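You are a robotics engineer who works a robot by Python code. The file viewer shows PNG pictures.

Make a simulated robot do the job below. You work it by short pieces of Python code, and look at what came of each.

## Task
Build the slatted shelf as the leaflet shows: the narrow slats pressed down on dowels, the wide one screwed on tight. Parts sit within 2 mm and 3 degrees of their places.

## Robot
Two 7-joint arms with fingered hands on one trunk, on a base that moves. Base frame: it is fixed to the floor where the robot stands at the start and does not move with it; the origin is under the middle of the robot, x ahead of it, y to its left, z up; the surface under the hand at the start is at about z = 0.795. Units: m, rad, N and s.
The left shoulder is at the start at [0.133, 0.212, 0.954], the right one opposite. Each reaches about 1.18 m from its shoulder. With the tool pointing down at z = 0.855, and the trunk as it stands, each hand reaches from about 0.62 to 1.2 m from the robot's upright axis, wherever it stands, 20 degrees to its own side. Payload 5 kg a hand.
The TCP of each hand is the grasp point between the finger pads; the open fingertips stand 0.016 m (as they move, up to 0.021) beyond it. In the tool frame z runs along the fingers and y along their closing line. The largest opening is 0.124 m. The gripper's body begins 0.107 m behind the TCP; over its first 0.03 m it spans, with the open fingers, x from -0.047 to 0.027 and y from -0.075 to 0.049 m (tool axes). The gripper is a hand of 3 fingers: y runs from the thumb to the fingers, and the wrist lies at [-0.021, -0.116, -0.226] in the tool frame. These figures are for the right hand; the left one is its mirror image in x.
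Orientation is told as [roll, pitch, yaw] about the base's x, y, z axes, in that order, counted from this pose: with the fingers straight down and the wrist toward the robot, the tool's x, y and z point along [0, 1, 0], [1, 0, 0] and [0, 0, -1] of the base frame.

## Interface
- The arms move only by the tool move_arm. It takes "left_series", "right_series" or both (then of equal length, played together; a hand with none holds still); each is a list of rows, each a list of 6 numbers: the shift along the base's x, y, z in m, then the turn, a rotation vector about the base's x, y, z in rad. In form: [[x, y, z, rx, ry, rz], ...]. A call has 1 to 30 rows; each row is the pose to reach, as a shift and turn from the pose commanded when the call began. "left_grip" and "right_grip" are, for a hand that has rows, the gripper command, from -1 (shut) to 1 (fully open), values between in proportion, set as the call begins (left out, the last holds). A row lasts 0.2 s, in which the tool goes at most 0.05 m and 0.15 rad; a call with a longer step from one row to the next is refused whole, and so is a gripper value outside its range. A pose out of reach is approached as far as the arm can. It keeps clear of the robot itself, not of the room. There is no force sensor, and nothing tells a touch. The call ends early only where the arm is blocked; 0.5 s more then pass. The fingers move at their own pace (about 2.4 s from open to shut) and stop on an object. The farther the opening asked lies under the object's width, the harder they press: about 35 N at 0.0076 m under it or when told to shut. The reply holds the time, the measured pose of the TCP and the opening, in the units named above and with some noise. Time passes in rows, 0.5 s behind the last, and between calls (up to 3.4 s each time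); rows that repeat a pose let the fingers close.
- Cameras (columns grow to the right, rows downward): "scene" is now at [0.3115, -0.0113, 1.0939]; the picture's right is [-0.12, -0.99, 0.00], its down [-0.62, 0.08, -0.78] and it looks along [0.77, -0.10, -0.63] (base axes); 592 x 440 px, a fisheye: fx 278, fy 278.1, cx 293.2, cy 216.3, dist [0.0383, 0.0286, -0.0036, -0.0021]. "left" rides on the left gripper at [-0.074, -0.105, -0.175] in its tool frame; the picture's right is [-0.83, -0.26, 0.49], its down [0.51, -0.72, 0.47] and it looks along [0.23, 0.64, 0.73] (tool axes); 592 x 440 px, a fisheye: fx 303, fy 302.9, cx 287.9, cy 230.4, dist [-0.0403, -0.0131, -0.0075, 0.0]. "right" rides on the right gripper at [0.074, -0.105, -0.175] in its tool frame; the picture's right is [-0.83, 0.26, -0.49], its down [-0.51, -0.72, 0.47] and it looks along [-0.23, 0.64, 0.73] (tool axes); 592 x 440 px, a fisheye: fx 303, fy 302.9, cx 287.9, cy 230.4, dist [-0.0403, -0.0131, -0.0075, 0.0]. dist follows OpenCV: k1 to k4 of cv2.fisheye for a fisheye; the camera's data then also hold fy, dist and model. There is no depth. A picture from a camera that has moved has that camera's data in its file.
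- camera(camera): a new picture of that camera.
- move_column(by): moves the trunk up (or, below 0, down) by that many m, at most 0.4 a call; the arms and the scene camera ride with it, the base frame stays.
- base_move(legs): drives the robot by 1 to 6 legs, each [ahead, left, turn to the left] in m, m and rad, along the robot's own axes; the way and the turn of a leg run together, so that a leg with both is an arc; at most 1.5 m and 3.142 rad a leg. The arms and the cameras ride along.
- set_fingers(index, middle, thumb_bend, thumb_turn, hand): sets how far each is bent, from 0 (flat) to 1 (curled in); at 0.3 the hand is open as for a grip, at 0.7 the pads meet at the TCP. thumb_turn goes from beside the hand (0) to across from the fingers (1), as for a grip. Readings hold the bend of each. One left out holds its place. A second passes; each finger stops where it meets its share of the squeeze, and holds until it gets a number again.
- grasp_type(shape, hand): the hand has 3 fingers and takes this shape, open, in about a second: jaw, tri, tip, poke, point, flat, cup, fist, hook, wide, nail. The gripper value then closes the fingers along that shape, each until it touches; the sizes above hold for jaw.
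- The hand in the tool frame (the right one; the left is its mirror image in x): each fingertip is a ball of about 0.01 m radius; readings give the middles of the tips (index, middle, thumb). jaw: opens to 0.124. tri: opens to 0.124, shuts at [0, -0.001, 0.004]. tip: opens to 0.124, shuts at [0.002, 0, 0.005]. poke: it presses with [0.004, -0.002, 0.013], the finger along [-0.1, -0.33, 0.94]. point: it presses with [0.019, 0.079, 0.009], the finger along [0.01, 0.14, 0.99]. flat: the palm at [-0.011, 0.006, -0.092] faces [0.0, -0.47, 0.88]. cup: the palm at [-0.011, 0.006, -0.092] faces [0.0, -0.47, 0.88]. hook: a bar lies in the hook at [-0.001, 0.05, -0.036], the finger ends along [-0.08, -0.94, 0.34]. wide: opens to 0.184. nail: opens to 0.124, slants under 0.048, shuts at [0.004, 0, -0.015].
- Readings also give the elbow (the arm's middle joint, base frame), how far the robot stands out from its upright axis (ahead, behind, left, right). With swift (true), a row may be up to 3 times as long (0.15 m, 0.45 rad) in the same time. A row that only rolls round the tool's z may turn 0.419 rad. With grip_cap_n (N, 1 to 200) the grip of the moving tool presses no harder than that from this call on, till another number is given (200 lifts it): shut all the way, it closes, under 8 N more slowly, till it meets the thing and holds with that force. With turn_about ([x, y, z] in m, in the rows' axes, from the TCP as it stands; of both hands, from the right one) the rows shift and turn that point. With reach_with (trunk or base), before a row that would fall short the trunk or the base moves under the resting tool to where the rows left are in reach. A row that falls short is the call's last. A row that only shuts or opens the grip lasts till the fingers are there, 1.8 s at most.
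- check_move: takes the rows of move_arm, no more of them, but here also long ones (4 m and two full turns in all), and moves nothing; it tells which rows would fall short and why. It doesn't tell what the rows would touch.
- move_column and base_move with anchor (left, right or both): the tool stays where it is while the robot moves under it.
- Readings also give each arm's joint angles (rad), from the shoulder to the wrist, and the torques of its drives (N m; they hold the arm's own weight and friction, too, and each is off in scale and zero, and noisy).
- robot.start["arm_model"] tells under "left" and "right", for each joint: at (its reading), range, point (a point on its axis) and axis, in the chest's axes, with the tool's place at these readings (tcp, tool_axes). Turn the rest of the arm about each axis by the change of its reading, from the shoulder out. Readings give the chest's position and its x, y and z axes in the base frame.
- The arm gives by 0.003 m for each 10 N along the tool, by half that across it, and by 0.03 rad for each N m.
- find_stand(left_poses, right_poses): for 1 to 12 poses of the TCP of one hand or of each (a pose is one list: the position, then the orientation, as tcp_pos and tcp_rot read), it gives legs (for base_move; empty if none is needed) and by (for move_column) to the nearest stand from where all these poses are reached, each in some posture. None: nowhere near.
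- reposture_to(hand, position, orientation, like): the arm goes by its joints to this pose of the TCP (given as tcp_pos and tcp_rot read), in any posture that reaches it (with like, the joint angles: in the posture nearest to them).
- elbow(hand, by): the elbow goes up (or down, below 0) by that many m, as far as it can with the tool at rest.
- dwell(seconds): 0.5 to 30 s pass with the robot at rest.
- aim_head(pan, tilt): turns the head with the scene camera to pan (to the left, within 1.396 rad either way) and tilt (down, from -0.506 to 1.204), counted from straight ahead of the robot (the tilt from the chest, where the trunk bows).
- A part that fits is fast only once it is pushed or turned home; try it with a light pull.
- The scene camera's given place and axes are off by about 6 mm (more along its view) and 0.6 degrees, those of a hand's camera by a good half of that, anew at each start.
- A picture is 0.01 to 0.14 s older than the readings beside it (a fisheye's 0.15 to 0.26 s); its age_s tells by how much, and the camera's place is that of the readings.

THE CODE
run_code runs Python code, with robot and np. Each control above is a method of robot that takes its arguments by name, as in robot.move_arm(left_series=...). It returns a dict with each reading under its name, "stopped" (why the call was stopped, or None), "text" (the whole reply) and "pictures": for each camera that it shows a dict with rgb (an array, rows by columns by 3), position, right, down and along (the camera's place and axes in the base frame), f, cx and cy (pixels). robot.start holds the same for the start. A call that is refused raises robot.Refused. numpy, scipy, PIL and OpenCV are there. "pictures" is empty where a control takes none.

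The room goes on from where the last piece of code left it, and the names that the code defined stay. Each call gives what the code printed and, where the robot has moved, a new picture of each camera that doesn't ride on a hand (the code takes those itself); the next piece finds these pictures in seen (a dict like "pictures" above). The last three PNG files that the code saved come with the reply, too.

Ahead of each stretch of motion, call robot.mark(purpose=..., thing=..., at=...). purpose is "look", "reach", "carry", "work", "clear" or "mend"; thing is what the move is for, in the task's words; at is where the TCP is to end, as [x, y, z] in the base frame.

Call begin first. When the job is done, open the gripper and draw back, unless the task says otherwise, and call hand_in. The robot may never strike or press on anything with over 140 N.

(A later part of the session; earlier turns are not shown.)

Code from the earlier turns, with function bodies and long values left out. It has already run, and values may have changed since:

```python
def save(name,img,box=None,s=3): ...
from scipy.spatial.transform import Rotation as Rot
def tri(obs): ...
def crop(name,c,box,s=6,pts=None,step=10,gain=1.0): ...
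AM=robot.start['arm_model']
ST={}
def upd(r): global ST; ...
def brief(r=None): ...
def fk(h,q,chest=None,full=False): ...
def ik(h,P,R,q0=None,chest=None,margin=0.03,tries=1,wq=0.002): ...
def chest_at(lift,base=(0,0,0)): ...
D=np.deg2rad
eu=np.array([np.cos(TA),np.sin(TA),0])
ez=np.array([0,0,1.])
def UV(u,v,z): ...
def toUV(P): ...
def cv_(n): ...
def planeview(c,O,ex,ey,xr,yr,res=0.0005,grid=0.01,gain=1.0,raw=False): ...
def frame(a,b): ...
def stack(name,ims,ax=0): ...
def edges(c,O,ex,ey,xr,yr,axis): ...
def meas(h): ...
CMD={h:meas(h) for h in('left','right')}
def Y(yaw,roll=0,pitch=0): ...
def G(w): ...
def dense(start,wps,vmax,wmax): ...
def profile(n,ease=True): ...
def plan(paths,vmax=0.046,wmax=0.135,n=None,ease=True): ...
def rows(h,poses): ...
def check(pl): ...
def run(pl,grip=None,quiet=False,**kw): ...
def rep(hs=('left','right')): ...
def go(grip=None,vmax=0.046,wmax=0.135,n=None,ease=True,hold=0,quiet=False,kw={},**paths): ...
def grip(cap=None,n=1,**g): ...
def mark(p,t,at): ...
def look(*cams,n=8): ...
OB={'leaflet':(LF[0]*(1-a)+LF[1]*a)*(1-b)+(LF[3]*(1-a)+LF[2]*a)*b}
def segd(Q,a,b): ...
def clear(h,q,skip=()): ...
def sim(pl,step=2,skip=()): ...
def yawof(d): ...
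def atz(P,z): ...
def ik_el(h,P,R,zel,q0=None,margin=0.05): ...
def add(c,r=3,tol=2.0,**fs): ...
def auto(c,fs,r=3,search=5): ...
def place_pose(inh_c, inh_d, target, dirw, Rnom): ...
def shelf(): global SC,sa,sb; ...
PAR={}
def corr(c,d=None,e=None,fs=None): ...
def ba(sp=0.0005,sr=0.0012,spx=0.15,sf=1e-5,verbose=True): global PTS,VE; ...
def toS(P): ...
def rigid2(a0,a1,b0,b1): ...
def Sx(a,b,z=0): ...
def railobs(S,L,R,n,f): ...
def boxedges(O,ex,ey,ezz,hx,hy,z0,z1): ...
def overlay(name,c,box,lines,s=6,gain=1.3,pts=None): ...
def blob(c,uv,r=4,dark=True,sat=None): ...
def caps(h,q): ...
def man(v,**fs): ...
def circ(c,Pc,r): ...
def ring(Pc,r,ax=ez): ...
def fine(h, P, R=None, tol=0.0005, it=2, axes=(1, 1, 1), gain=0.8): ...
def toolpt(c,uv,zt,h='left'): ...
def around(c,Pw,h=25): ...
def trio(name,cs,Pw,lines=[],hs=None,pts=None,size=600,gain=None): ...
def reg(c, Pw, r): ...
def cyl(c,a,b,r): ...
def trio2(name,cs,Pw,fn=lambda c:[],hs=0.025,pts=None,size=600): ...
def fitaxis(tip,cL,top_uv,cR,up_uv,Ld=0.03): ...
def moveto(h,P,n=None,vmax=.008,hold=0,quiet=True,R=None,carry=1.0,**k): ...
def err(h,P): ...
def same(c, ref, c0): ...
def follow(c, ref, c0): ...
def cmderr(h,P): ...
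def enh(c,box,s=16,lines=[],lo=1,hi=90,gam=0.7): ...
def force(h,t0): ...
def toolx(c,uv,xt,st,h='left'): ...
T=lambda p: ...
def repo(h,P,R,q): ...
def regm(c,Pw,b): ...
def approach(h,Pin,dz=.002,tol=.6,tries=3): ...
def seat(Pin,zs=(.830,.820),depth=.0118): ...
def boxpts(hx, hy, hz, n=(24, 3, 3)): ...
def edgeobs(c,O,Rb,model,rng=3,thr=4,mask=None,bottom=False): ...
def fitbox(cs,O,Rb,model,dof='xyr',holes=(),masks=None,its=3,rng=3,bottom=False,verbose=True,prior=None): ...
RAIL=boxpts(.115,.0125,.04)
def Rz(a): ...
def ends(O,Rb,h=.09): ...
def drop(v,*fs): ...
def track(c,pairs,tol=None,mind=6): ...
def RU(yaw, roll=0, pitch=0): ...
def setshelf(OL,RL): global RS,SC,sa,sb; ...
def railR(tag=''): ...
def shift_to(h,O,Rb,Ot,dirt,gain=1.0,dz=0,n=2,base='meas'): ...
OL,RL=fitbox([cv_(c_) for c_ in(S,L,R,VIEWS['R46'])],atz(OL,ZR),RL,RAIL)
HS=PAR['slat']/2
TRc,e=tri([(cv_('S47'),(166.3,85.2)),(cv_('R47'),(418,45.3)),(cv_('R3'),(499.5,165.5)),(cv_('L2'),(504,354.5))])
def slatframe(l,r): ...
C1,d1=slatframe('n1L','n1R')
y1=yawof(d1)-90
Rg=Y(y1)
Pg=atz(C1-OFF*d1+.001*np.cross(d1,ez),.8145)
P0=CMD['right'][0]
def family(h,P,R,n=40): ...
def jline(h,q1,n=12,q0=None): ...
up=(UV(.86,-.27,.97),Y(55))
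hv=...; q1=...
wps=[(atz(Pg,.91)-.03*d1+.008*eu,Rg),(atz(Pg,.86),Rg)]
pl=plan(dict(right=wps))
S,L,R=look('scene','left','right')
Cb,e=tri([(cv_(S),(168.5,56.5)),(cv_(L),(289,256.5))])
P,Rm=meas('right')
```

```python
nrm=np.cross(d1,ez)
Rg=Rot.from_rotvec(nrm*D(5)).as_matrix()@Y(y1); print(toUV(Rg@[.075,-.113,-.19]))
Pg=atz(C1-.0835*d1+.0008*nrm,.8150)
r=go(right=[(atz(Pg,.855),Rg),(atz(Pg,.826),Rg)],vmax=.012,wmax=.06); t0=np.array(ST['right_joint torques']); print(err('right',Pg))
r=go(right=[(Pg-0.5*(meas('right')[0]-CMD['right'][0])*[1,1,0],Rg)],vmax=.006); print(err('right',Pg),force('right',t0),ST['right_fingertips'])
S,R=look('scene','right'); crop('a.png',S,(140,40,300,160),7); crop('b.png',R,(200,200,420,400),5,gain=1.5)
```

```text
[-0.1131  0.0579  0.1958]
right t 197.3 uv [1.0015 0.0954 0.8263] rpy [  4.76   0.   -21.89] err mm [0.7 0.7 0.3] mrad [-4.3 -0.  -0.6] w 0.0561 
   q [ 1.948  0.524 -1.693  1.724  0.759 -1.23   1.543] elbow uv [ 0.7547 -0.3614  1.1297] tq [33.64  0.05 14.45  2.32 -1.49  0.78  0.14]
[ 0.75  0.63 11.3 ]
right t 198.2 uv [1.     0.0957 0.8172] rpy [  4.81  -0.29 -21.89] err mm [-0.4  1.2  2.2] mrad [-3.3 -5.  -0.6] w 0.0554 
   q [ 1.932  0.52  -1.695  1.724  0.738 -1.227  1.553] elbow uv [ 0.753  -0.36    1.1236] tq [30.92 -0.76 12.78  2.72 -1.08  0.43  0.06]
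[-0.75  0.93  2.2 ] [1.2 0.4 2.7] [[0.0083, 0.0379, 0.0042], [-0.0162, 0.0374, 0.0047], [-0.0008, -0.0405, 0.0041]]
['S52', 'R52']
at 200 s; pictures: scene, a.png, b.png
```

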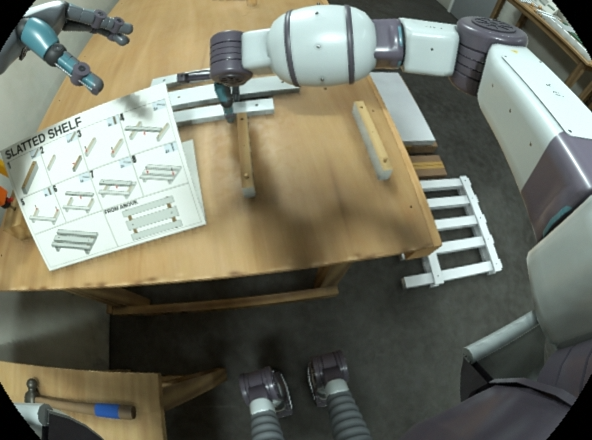

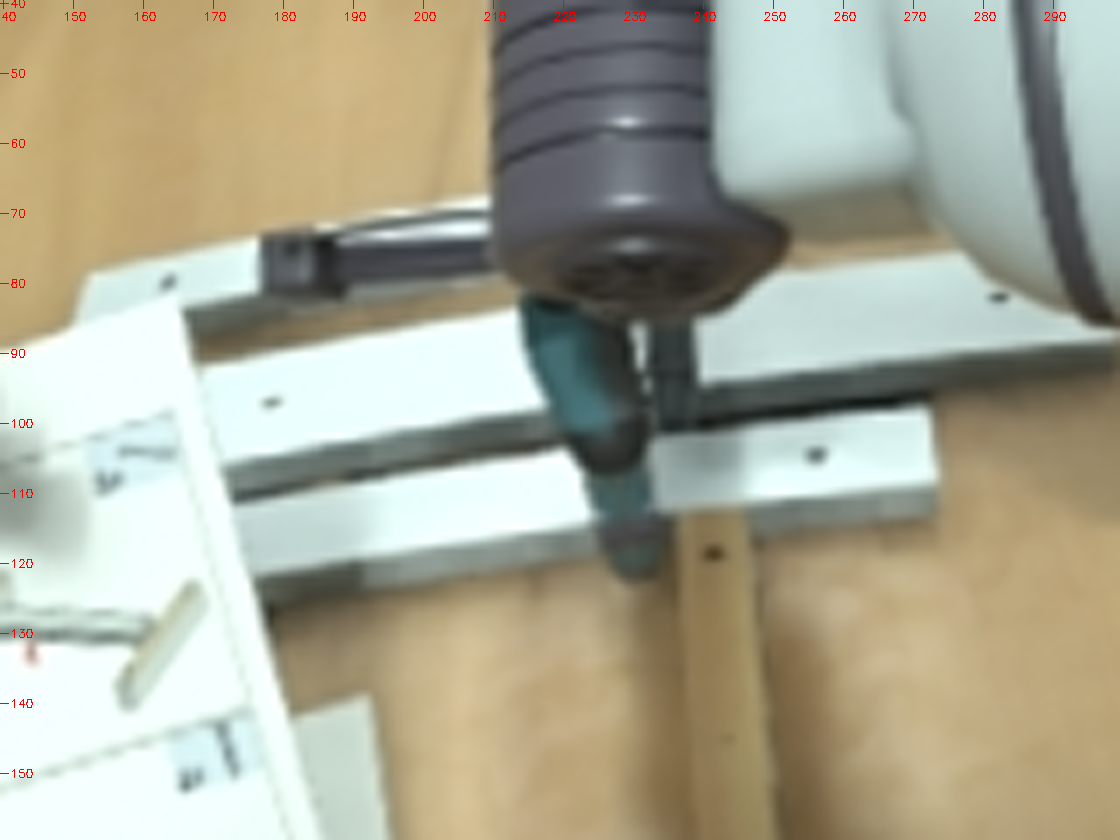

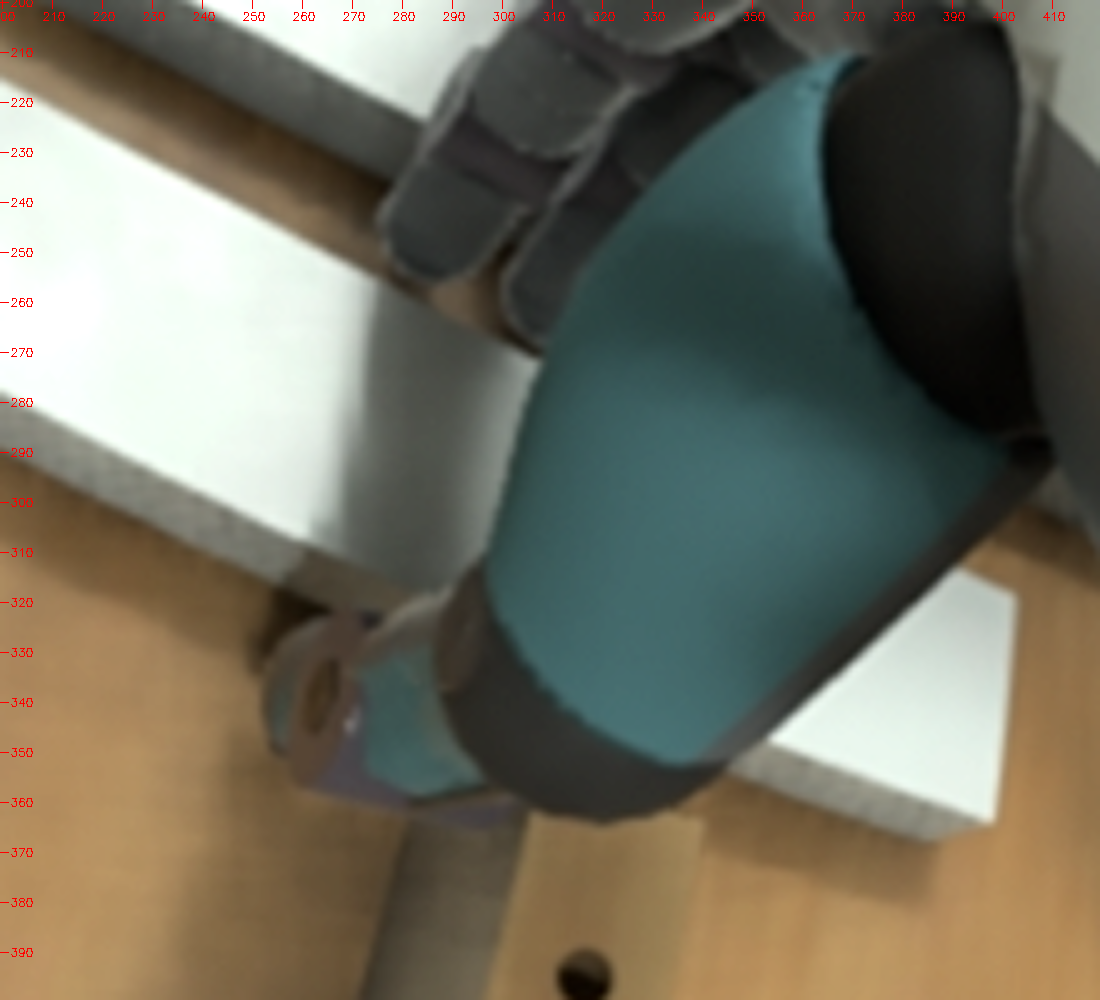

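```python
Rg=Rot.from_rotvec(nrm*D(2.5)).as_matrix()@Y(y1)
r=go(right=[(atz(CMD['right'][0]+.0008*eu,.8162),Rg)],n=2); print(force('right',t0))
r=grip(right=-1); print(ST['right_fingertips'],force('right',t0))
mark('carry','narrow slat',UV(.82,-.06,1.05))
r=go(right=[(CMD['right'][0]+[0,0,.015]-.003*d1,Rg)],vmax=.005,hold=1); print(ST['right_fingertips'],force('right',t0))
S,L,R=look('scene','left','right'); crop('a.png',S,(140,40,300,160),7); save('R.png',R,s=2)
```

```text
right t 202.7 uv [1.0029 0.0938 0.8167] rpy [  2.41  -0.34 -21.94] err mm [ 1.7 -0.6  0.5] mrad [-1.6 -6.  -1.6] w 0.0572 
   q [ 1.953  0.504 -1.716  1.714  0.75  -1.251  1.541] elbow uv [ 0.7573 -0.3497  1.1328] tq [33.44 -0.35 14.71  1.96 -1.49  0.2   0.16]
[ 0.6  1.5 -0.6]
right t 204.4 uv [1.0028 0.0941 0.8168] rpy [  2.58  -0.11 -21.89] err mm [ 1.6 -0.3  0.6] mrad [ 1.4 -2.  -0.6] w 0.0348 
   q [ 1.953  0.503 -1.716  1.712  0.754 -1.251  1.539] elbow uv [ 0.7576 -0.3505  1.1297] tq [33.05 -1.75 14.34  2.24 -1.21  0.54  0.23]
[[0.0095, 0.0261, 0.0051], [-0.0153, 0.027, 0.005], [0.0006, -0.0323, 0.003]] [ 0.9 -0.   0.4]
right t 206.0 uv [1.0015 0.0912 0.8307] rpy [  2.23  -0.17 -21.77] err mm [ 0.3 -0.2 -0.5] mrad [-4.6 -3.   1.4] w 0.0343 
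   q [ 1.967  0.513 -1.702  1.726  0.77  -1.269  1.525] elbow uv [ 0.7566 -0.3545  1.1361] tq [34.83 -1.81 15.33  2.8  -1.43  0.55  0.12]
[[0.0095, 0.0261, 0.0051], [-0.0153, 0.027, 0.005], [-0.0001, -0.0323, 0.0041]] [ 1.7  0.3 -2.4]
['S53', 'L53', 'R53']
at 209 s; pictures: scene, a.png, R.png
```

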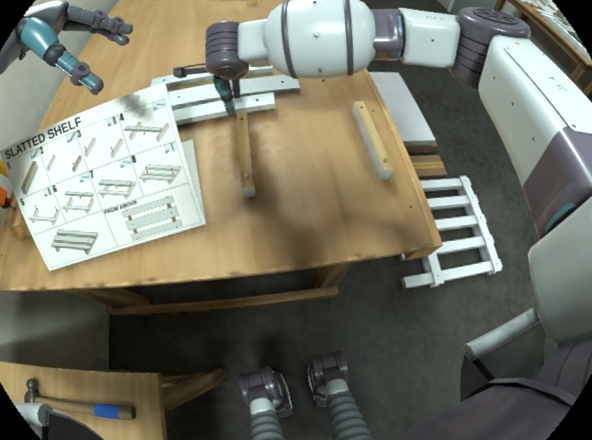

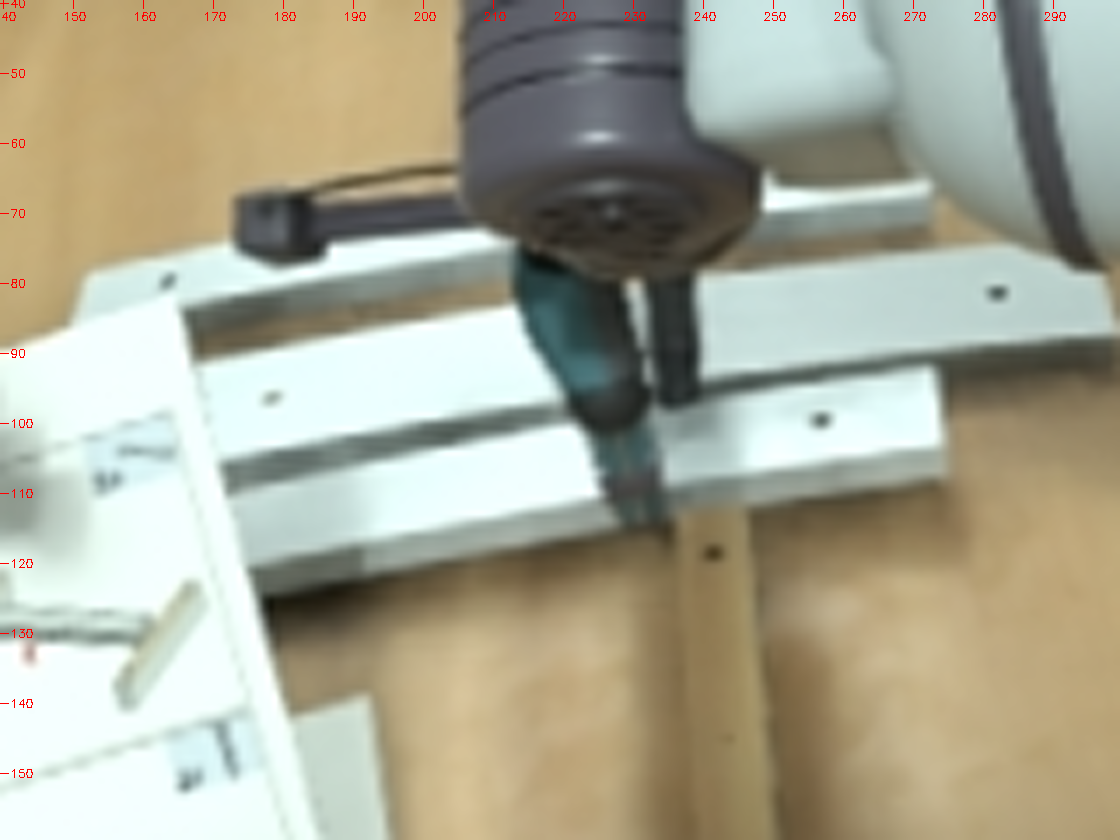

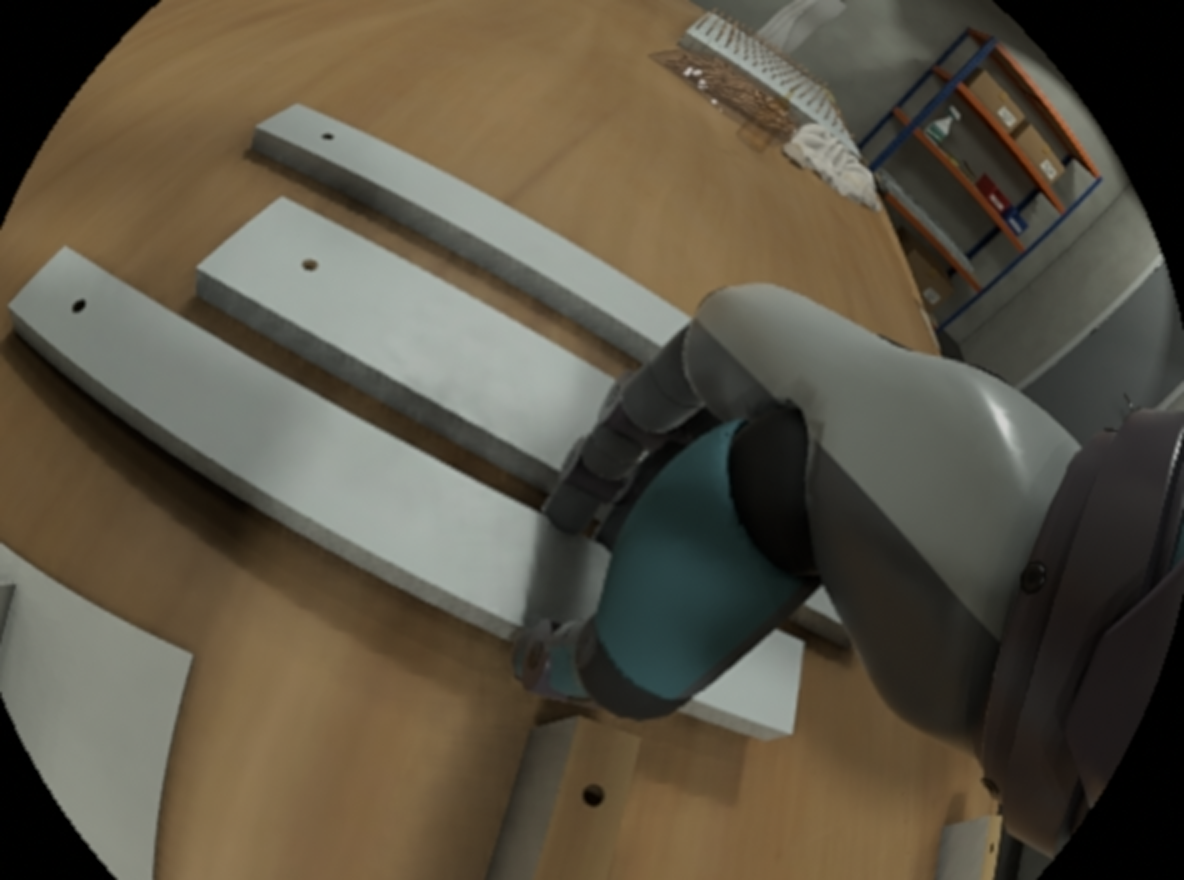

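```python
SLAT=boxpts(.200,.0228,.018,n=(40,4,1)); WIDE=boxpts(.200,.0353,.018,n=(40,5,1))
track(R,'wL:4 n2L a2F:6',tol=4); track(S,'wL wR a2F dot0 dot1'); track(L,'wR a2F dot0',mind=4)
ba(verbose=51)
Rs=np.stack([d1,np.cross(ez,d1),ez],1)
holes=[(cv_(R),[HS,0,0],blob(R,(39.5,153),4)),(cv_(S),[-HS,0,0],blob(S,(256.7,99.5),3))]
O,Rb=fitbox([cv_(R),cv_(S),cv_(L)],C1+[0,0,.009],Rs@Rot.from_euler('y',.05).as_matrix(),SLAT,'all',holes=holes,rng=5,its=4)
print(toUV(np.array([O+.2*Rb[:,0],O-.2*Rb[:,0]])),np.rad2deg(Rot.from_matrix(Rs.T@Rb).as_rotvec()))
P,Rm=meas('right'); print('in tool',(O-P)@Rm,(O-.0835*Rb[:,0]-P)@Rm)
overlay('a.png',cv_(R),(0,110,420,390),boxedges(O,*Rb.T,.2,.0228,-.018,0),s=3)
```

```text
R53 wL [ 1.45 -3.53] 64 ; n2L [ 0.46 -1.06] 53 ; a2F [ 0.4  -1.82] 43 ; 
S53 wL [ 0.04 -0.49] 11 ; wR [-0.33 -0.57] 24 ; a2F [-0.15 -0.11] 18 ; dot0 [-0.13 -0.07] 16 ; dot1 [-0.33  0.07] 11 ; 
L53 wR [3.11 1.99] 21 REJ; a2F [ 0.09 -0.07] 25 ; dot0 [0.51 0.06] 6 ; 
cost 184.3 [0.18   0.3096 0.8345 0.8126 0.7948] [0.15 0.24 0.94 0.96 0.94]
scene [ 2.6  1.9  1.5  2.8  4.9 -2. ] +- [0.7 0.7 1.1 0.8 0.8 0.7]
left [-1.4 -0.6  1.8 -1.4  4.5 -6.8] +- [0.5 0.6 0.8 0.9 1.  0.8]
right [ 2.1  2.1 -1.8 -4.7  1.2 -2.3] +- [0.5 0.6 0.8 0.7 0.7 0.7]
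L53 2 rms 0.11 max 0.17 [ 0.1  0.3  0.3 -0.1 -0.6  0.2]
R51 4 rms 0.09 max 0.16 [ 0.  -0.2 -0.3  0.2 -0.8 -0.3]
R53 3 rms 0.63 max 1.39 [-0.3  1.   0.4 -0.3 -0.4 -0.7]
S53 5 rms 0.18 max 0.34 [ 0.1  0.1  0.  -0.6  0.6 -0.5]
[(72, np.float64(0.07)), (73, np.float64(0.15)), (29, np.float64(0.27)), (2, np.float64(4.43)), (2, np.float64(0.12))] sd [0.18 0.12 0.22 3.11 1.44 0.78]
[[ 0.9996  0.3739  0.8103]
 [ 1.0005 -0.0256  0.8318]] [-1.3934  3.0759  0.0161]
in tool [ 0.0825 -0.0011  0.0128] [-0.0006 -0.0012  0.0051]
at 209 s; pictures: a.png
```

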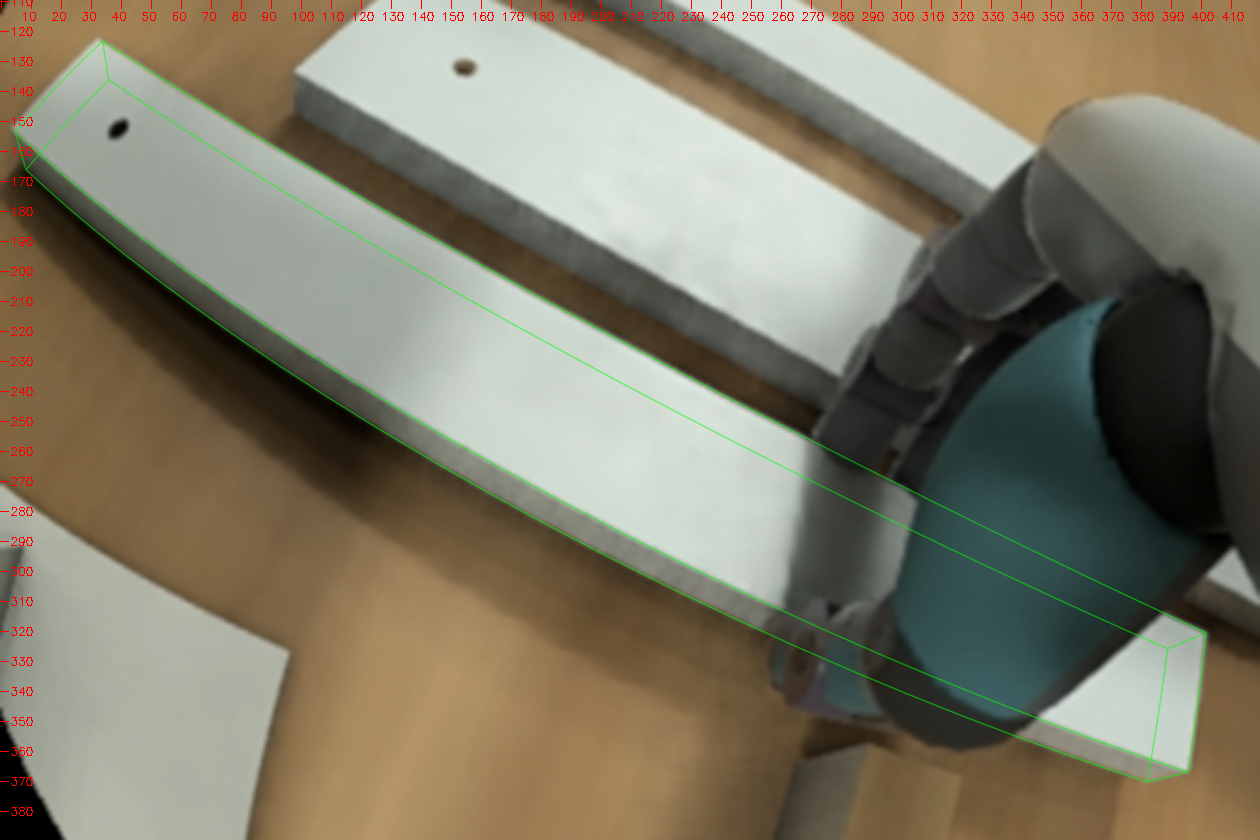

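```python
drop('R53','wL'); drop('S53','wL','wR')
mark('mend','narrow slat',CMD['right'][0]-.133*d1)
Pc=CMD['right'][0]; R0g=Y(y1)
Pe=atz(Pc-.133*d1,.8175)
r=go(right=[(atz(Pc-.02*d1+.003*nrm,.829),Rg),(atz(Pc-.075*d1+.003*nrm,.828),Rg),(atz(Pe+.01*d1,.821),R0g),(Pe,R0g)],vmax=.02); print(ST['right_fingertips'])
r=grip(right=G(.056))
S,L,R=look('scene','left','right')
track(R,'n2L a2F:6',tol=4); track(S,'a2F dot0 dot1'); track(L,'a2F dot0',mind=4)
O,Rb=fitbox([cv_(R),cv_(S),cv_(L)],atz(C1-.136*d1,PAR['zs']),Rs,SLAT,'xyr',rng=5,its=4); print(toUV(O),yawof(Rb[:,0])-90)
O2,Rb2=fitbox([cv_(S),cv_(L)],OL,RL,RAIL); print(ends(O2,Rb2).ravel())
overlay('a.png',cv_(R),(0,110,420,420),boxedges(O,*Rb.T,.2,.0228,-.018,0),s=3)
```

```text
right t 211.1 uv [ 1.0029 -0.0422  0.8167] rpy [  0.06   0.11 -21.89] err mm [ 1.4 -0.6 -0.8] mrad [ 1.   2.  -0.6] w 0.0335 
   q [ 1.969  0.749 -1.733  1.834  0.757 -1.192  1.428] elbow uv [ 0.7117 -0.458   1.1452] tq [31.49  2.12 15.4   3.28 -1.44  0.62  0.09]
[[0.0095, 0.0261, 0.0051], [-0.0153, 0.027, 0.005], [0.0017, -0.0321, 0.0024]]
right t 212.7 uv [ 1.0028 -0.0422  0.8168] rpy [  0.     0.11 -21.89] err mm [ 1.3 -0.6 -0.7] mrad [-0.   2.  -0.6] w 0.0553 
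   q [ 1.97   0.749 -1.733  1.834  0.757 -1.196  1.426] elbow uv [ 0.7075 -0.4547  1.1439] tq [30.47  0.41 14.54  2.74 -1.25  0.48  0.1 ]
['S54', 'L54', 'R54']
R54 n2L [-0.25  0.06] 30 ; a2F [-1.3   0.17] 56 ; 
S54 a2F [ 0.09 -0.13] 30 ; dot0 [0.08 0.17] 15 ; dot1 [-0.17 -0.25] 17 ; 
L54 a2F [ 0.05 -0.25] 32 ; dot0 [0.44 0.84] 6 ; 
[(76, np.float64(0.3)), (87, np.float64(0.14)), (58, np.float64(0.25))] sd [0.19 0.04 0.45]
[1.0004 0.0415 0.8126] -22.44440142706543
[(32, np.float64(0.13)), (48, np.float64(0.13))] sd [0.26 0.09 1.32]
[-90.08 153.85   0.    89.92 154.5    0.  ]
at 215 s; pictures: scene, a.png
```

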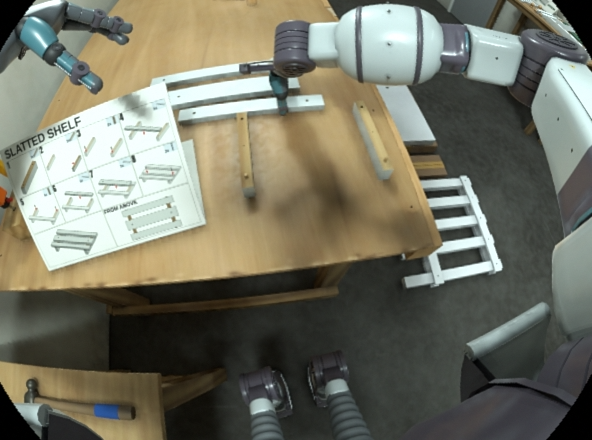

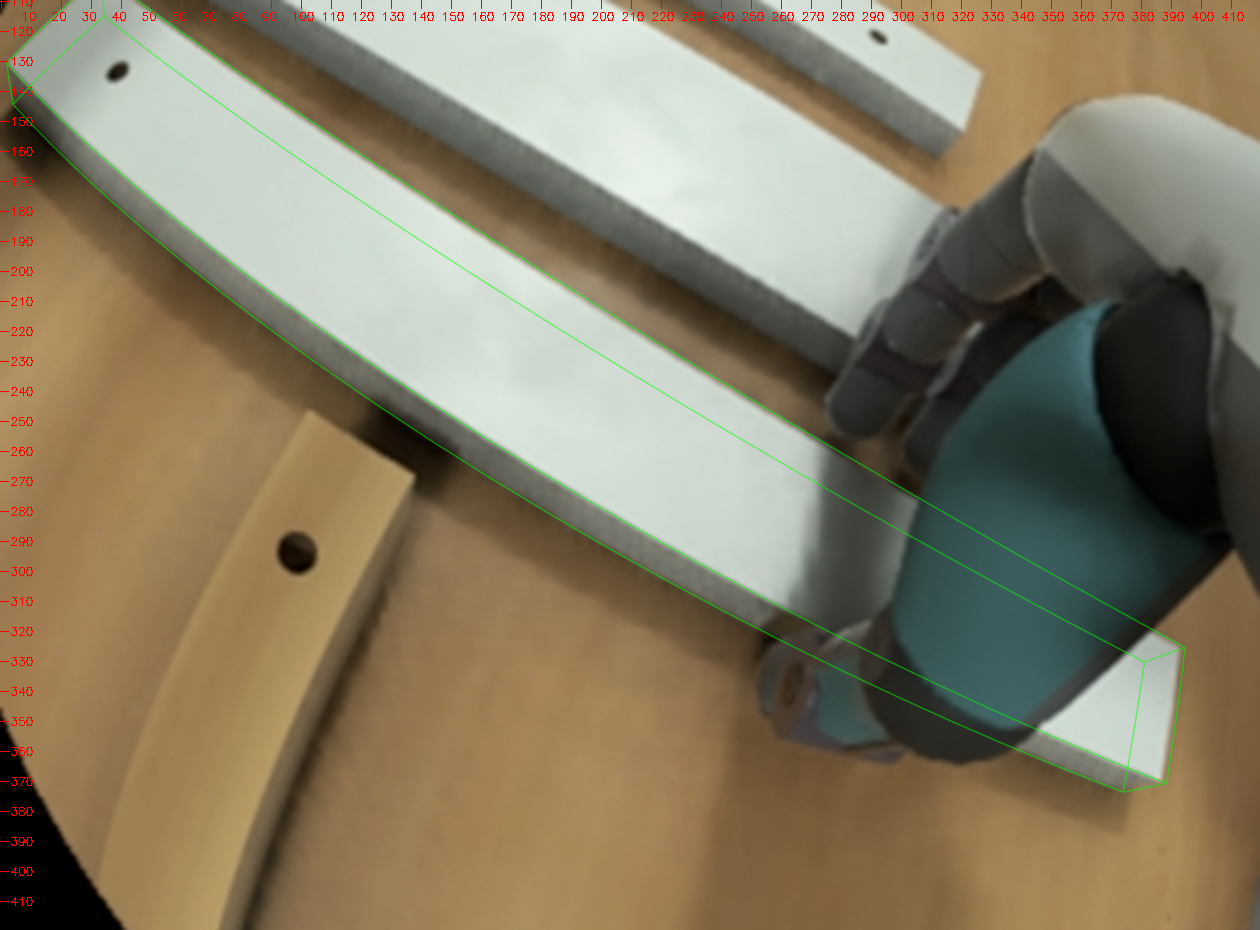

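```python
import inspect
print(rep())
```

```text
left t 212.7 uv [0.7894 0.22   1.1415] rpy [-44.98  -0.17 -22.06] err mm [-0.6  0.   1.5] mrad [ 0.4 -3.  -1. ] w 0.1169 
   q [ 2.471  1.326 -1.766  2.244  1.691 -0.675  1.093] elbow uv [0.3404 0.6836 1.2442] tq [ 32.57 -12.89  25.02  -3.59   0.02   1.98   0.18]
right t 212.7 uv [ 1.0028 -0.0422  0.8168] rpy [  0.     0.11 -21.89] err mm [ 1.3 -0.6 -0.7] mrad [-0.   2.  -0.6] w 0.0553 
   q [ 1.97   0.749 -1.733  1.834  0.757 -1.196  1.426] elbow uv [ 0.7075 -0.4547  1.1439] tq [30.47  0.41 14.54  2.74 -1.25  0.48  0.1 ]
None
at 215 s; pictures: none, as the robot has not moved
```

```python
S,L,R_=look('scene','left','right')
from PIL import Image
Image.fromarray(np.hstack([S['rgb'],R_['rgb']])).resize((1776,660),Image.BICUBIC).save('a.png')
Image.fromarray(L['rgb']).resize((888,660),Image.BICUBIC).save('b.png')
```

```text
['S55', 'L55', 'R55']
at 220 s; pictures: a.png, b.png
```

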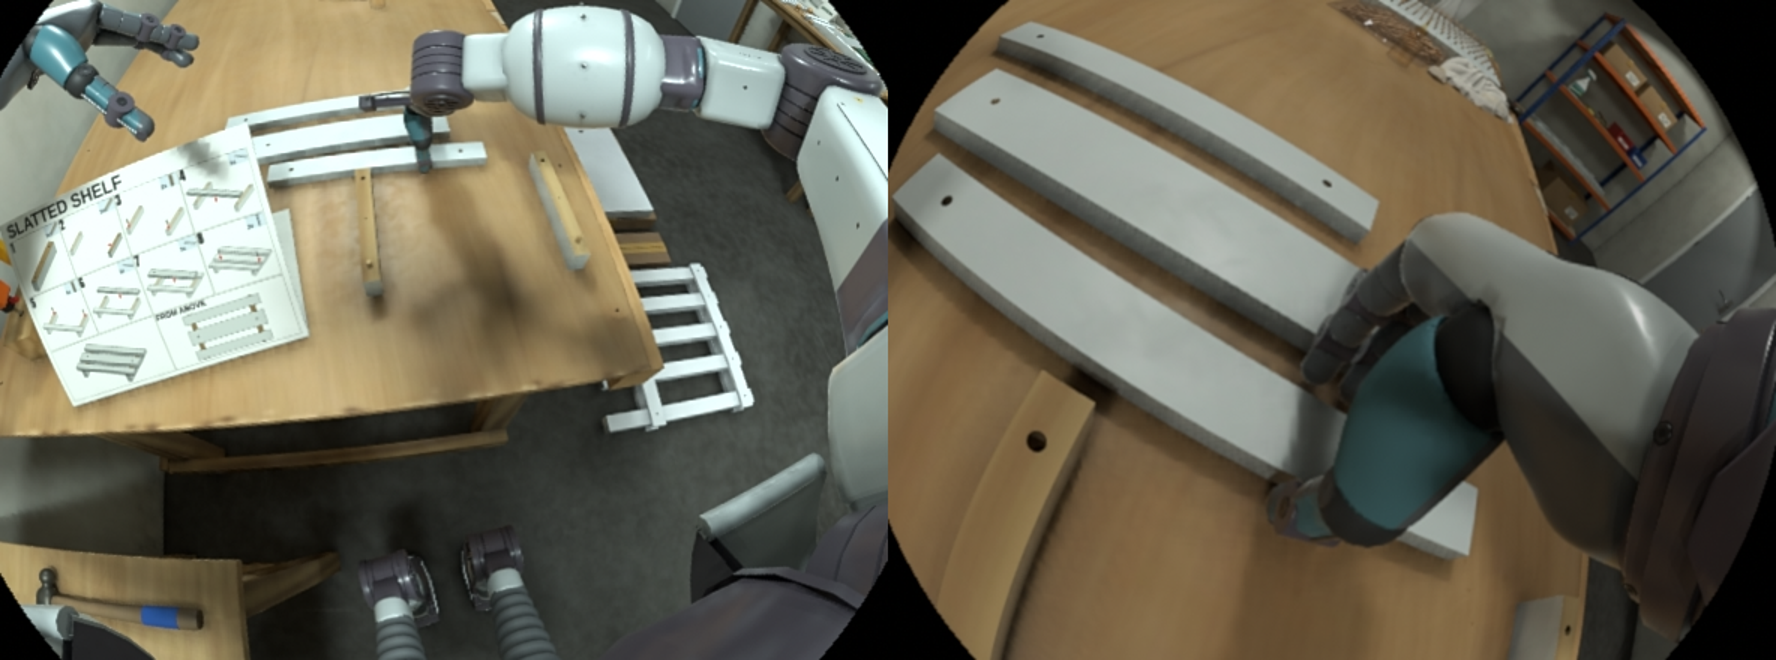

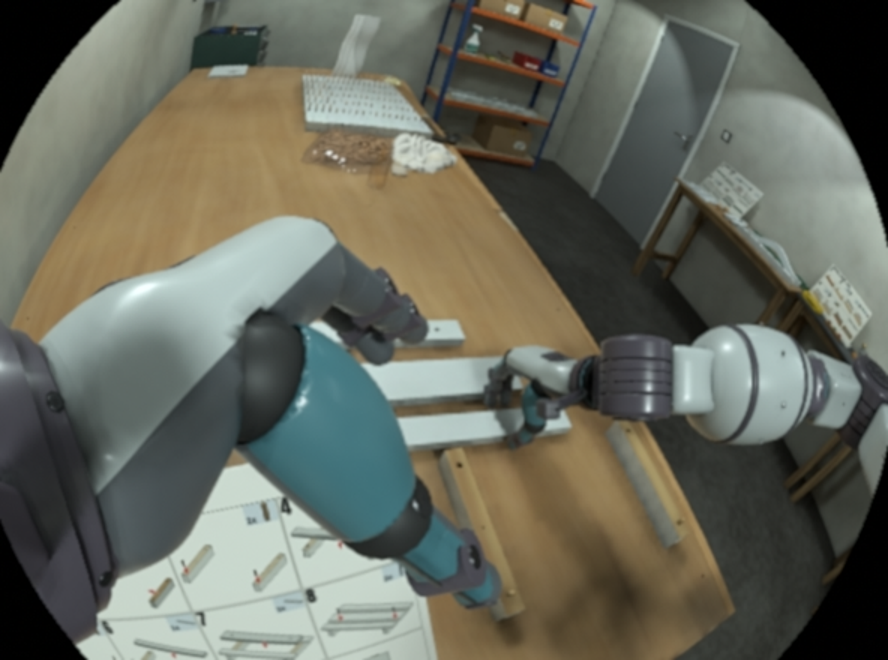

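```python
print(toUV(O),Rb,d1,nrm,y1)
print(ST['right_fingertips'])
print(list(OB.keys()))
O2,Rb2=fitbox([cv_(R_),cv_(S)],O,Rb,SLAT,'xyr')
print(toUV(O2),np.degrees(np.arctan2(Rb2[1,0],Rb2[0,0])))
```

```text
[1.0004 0.0415 0.8126] [[ 0.3818 -0.9243  0.    ]
 [ 0.9243  0.3818  0.    ]
 [ 0.      0.      1.    ]] [ 0.3722  0.9281 -0.    ] [ 0.9281 -0.3722  0.    ] -21.852380950423594
[[0.0092, 0.0374, 0.0051], [-0.016, 0.0385, 0.005], [0.0003, -0.0393, 0.0026]]
['leaflet', 'orange', 'yellow', 'wall']
[(76, np.float64(0.34)), (87, np.float64(0.14))] sd [0.21 0.04 0.44]
[1.0004 0.0416 0.8126] 67.53654817524652
at 220 s; pictures: none, as the robot has not moved
```

```python
O,Rb=O2,Rb2
Rg=Y(-22.45)
Pg=atz(O-0.012*Rb[:,0],0.8178)
mark('reach','first narrow slat',Pg)
go(right=[(UV(1.0018,-0.03,0.8215),Rg),(atz(Pg-0.01*Rb[:,0],0.8215),Rg),(Pg,Rg)],vmax=.02,hold=1)
R_=look('right')
save('a.png',R_,(150,100,500,420),3)
```

```text
right t 221.7 uv [1.0011 0.0298 0.8162] rpy [ -0.17   0.06 -22.46] err mm [ 0.9  0.2 -1.6] mrad [-3.   1.  -0.2] w 0.056 
   q [ 1.953  0.607 -1.723  1.77   0.75  -1.257  1.489] elbow uv [ 0.7388 -0.3987  1.1369] tq [32.59  0.19 14.36  3.63 -1.56  0.6   0.13]
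['R56']
at 223 s; pictures: scene, a.png
```

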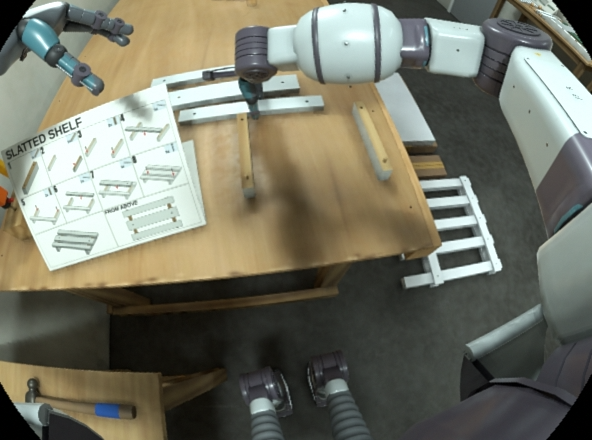

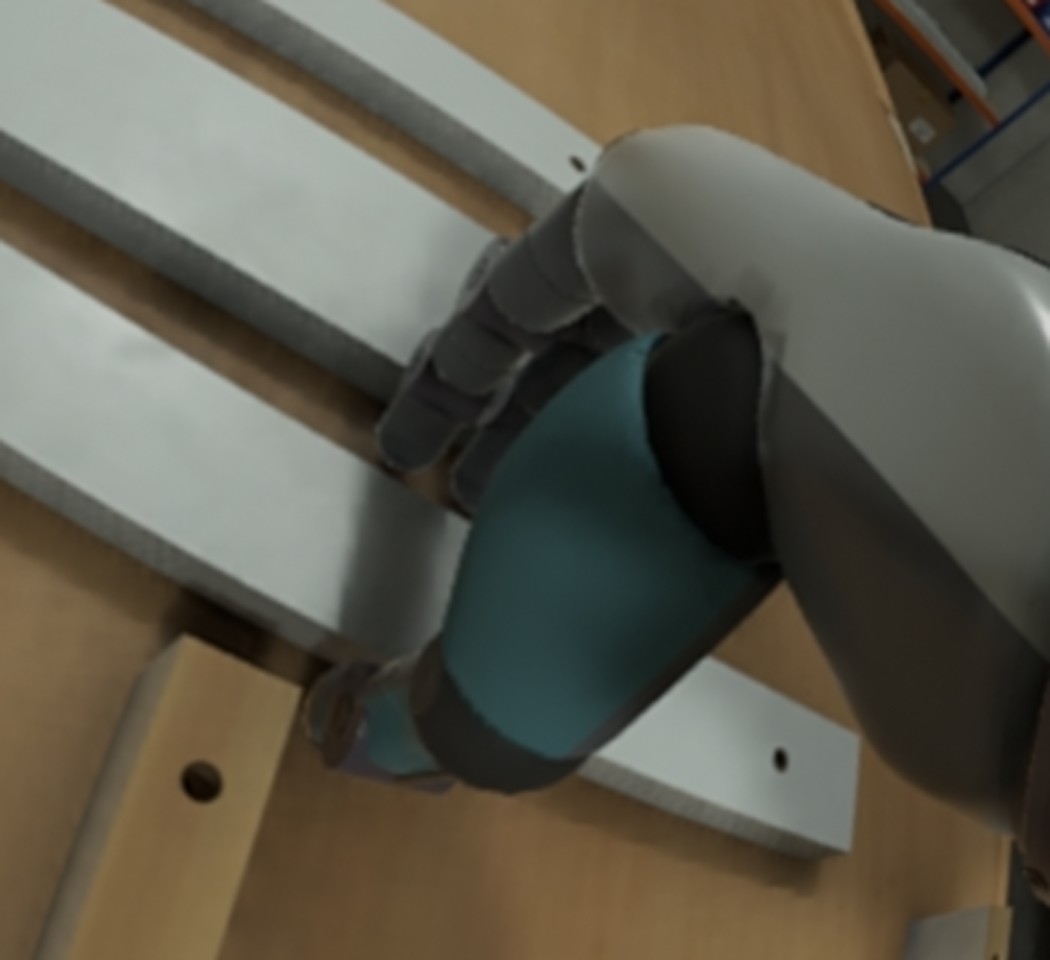

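```python
mark('reach','first narrow slat',atz(Pg,0.816))
t0=np.array(ST['right_joint torques'])
run({'right':[(atz(Pg+[-0.0005,0,0],0.8165),Rg)]*2},dict(right=-1),grip_cap_n=4); print(ST['right_fingertips'],force('right',t0))
run({'right':[(atz(Pg+[-0.0005,0,0],0.8150),Rg)]*2},dict(right=-1),grip_cap_n=200); print(ST['right_fingertips'],force('right',t0))
mark('carry','first narrow slat',atz(Pg,0.84))
go(right=[(atz(Pg,0.84),Rg)],vmax=.01,hold=1); print(ST['right_fingertips'])
S,L,R_=look('scene','left','right')
Image.fromarray(np.hstack([S['rgb'],R_['rgb']])).resize((1776,660),Image.BICUBIC).save('a.png')
```

```text
right t 223.4 uv [1.0006 0.0293 0.8158] rpy [ -0.06   0.06 -22.35] err mm [ 0.8 -0.2 -0.7] mrad [-1.   1.   1.8] w 0.0413 
   q [ 1.951  0.609 -1.723  1.773  0.749 -1.257  1.492] elbow uv [ 0.7379 -0.3993  1.1371] tq [32.43 -0.32 14.63  3.03 -1.27  0.37  0.16]
[[0.0088, 0.0291, 0.0053], [-0.0164, 0.0296, 0.0058], [-0.0004, -0.0335, 0.0031]] [0.5 0.5 0.1]
right t 224.2 uv [1.0003 0.029  0.8153] rpy [ -0.06   0.06 -22.35] err mm [ 0.4 -0.4  0.3] mrad [-1.   1.   1.8] w 0.0367 
   q [ 1.951  0.609 -1.723  1.773  0.747 -1.257  1.492] elbow uv [ 0.7379 -0.3993  1.1371] tq [32.5  -0.11 14.04  2.41 -1.3   0.34  0.19]
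[[0.0088, 0.0269, 0.0053], [-0.0145, 0.0285, 0.005], [-0.0011, -0.0319, 0.0033]] [-0.3  0.6  0.9]
right t 225.4 uv [1.0009 0.0288 0.84  ] rpy [ -0.17   0.06 -22.35] err mm [ 0.6 -0.8  0. ] mrad [-3.   1.   1.8] w 0.036 
   q [ 1.986  0.616 -1.712  1.789  0.784 -1.278  1.477] elbow uv [ 0.74   -0.404   1.1496] tq [33.92 -1.18 15.28  2.14 -1.66  0.48  0.25]
[[0.0088, 0.0269, 0.0053], [-0.0145, 0.0285, 0.005], [-0.0011, -0.0319, 0.0033]]
['S57', 'L57', 'R57']
at 228 s; pictures: scene, a.png
```

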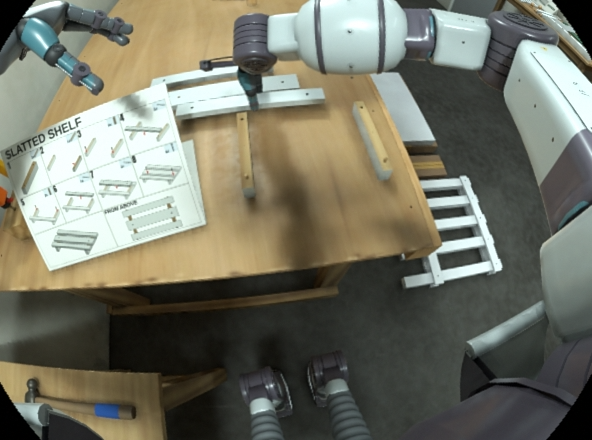

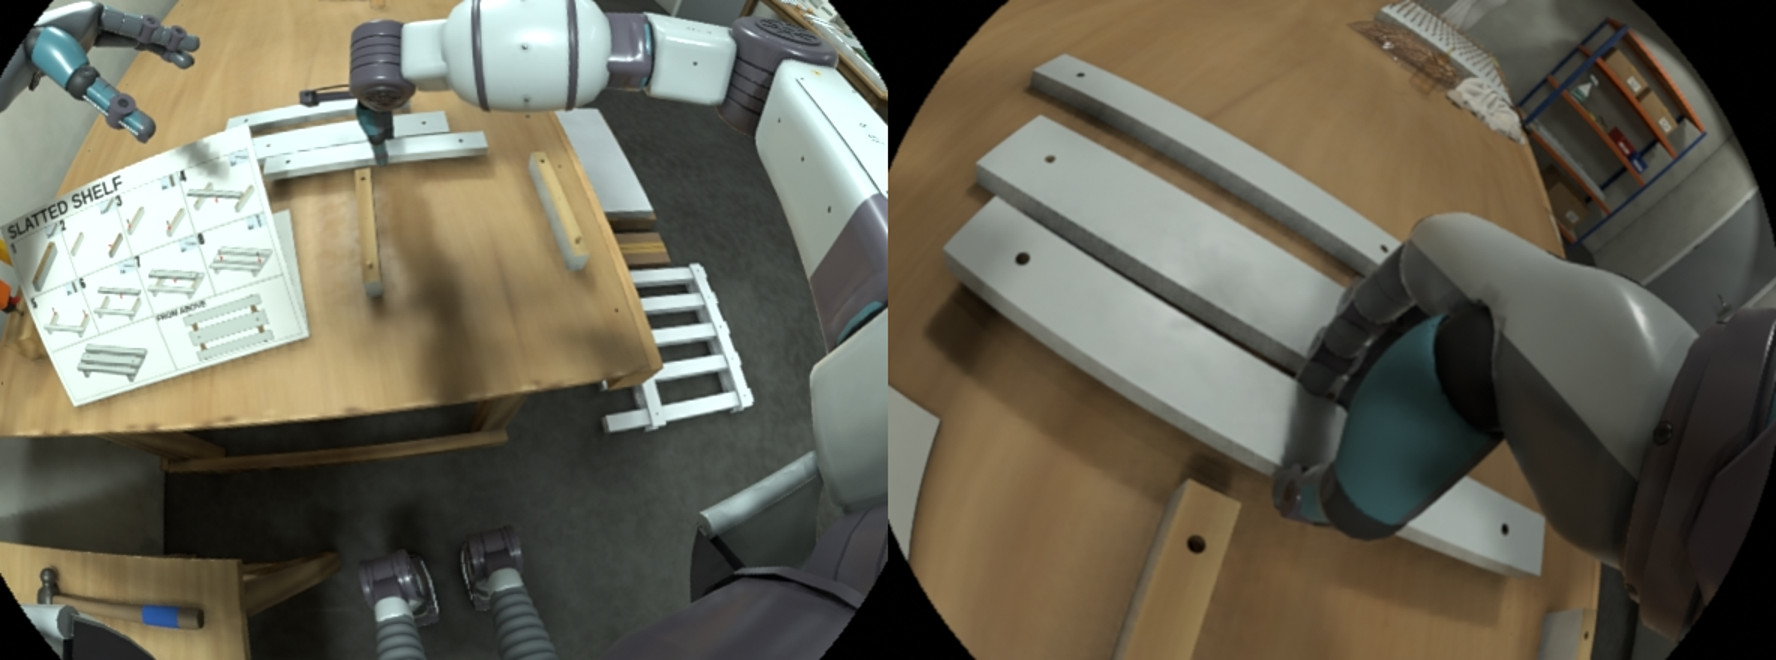

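```python
Oh,Rh=fitbox([cv_(R_),cv_(S)],O+[0,0,0.0247],Rb,SLAT,'all',rng=4)
print(toUV(Oh),toUV(Rh.T))
P,Rm=meas('right'); print('in tool',(Oh-P)@Rm,Rm.T@Rh)
ims=[overlay(None,cv_(R_),(20,100,460,400),boxedges(Oh,Rh[:,0],Rh[:,1],Rh[:,2],.2,.0228,-.018,0),s=3)]
stack('a.png',ims)
print(AM['left']['range'],AM['right']['range'])
```

```text
[(72, np.float64(0.11)), (86, np.float64(0.26))] sd [0.41 0.14 0.24 2.96 1.72 1.01]
[1.0019 0.0444 0.8351] [[ 0.0101  0.9999 -0.014 ]
 [-0.9999  0.01   -0.0035]
 [-0.0033  0.014   0.9999]]
in tool [0.0156 0.0009 0.0048] [[ 0.9999  0.004   0.011 ]
 [ 0.0041 -1.     -0.0044]
 [ 0.011   0.0045 -0.9999]]
[[-1.15192, 2.96706], [-0.40143, 2.56563], [-2.56563, 2.56563], [0.03491, 2.51327], [-2.86234, 2.86234], [-2.00713, 2.00713], [-3.00197, 3.00197]] [[-1.15192, 2.96706], [-0.40143, 2.56563], [-2.56563, 2.56563], [0.03491, 2.51327], [-2.86234, 2.86234], [-2.00713, 2.00713], [-3.00197, 3.00197]]
at 228 s; pictures: a.png
```

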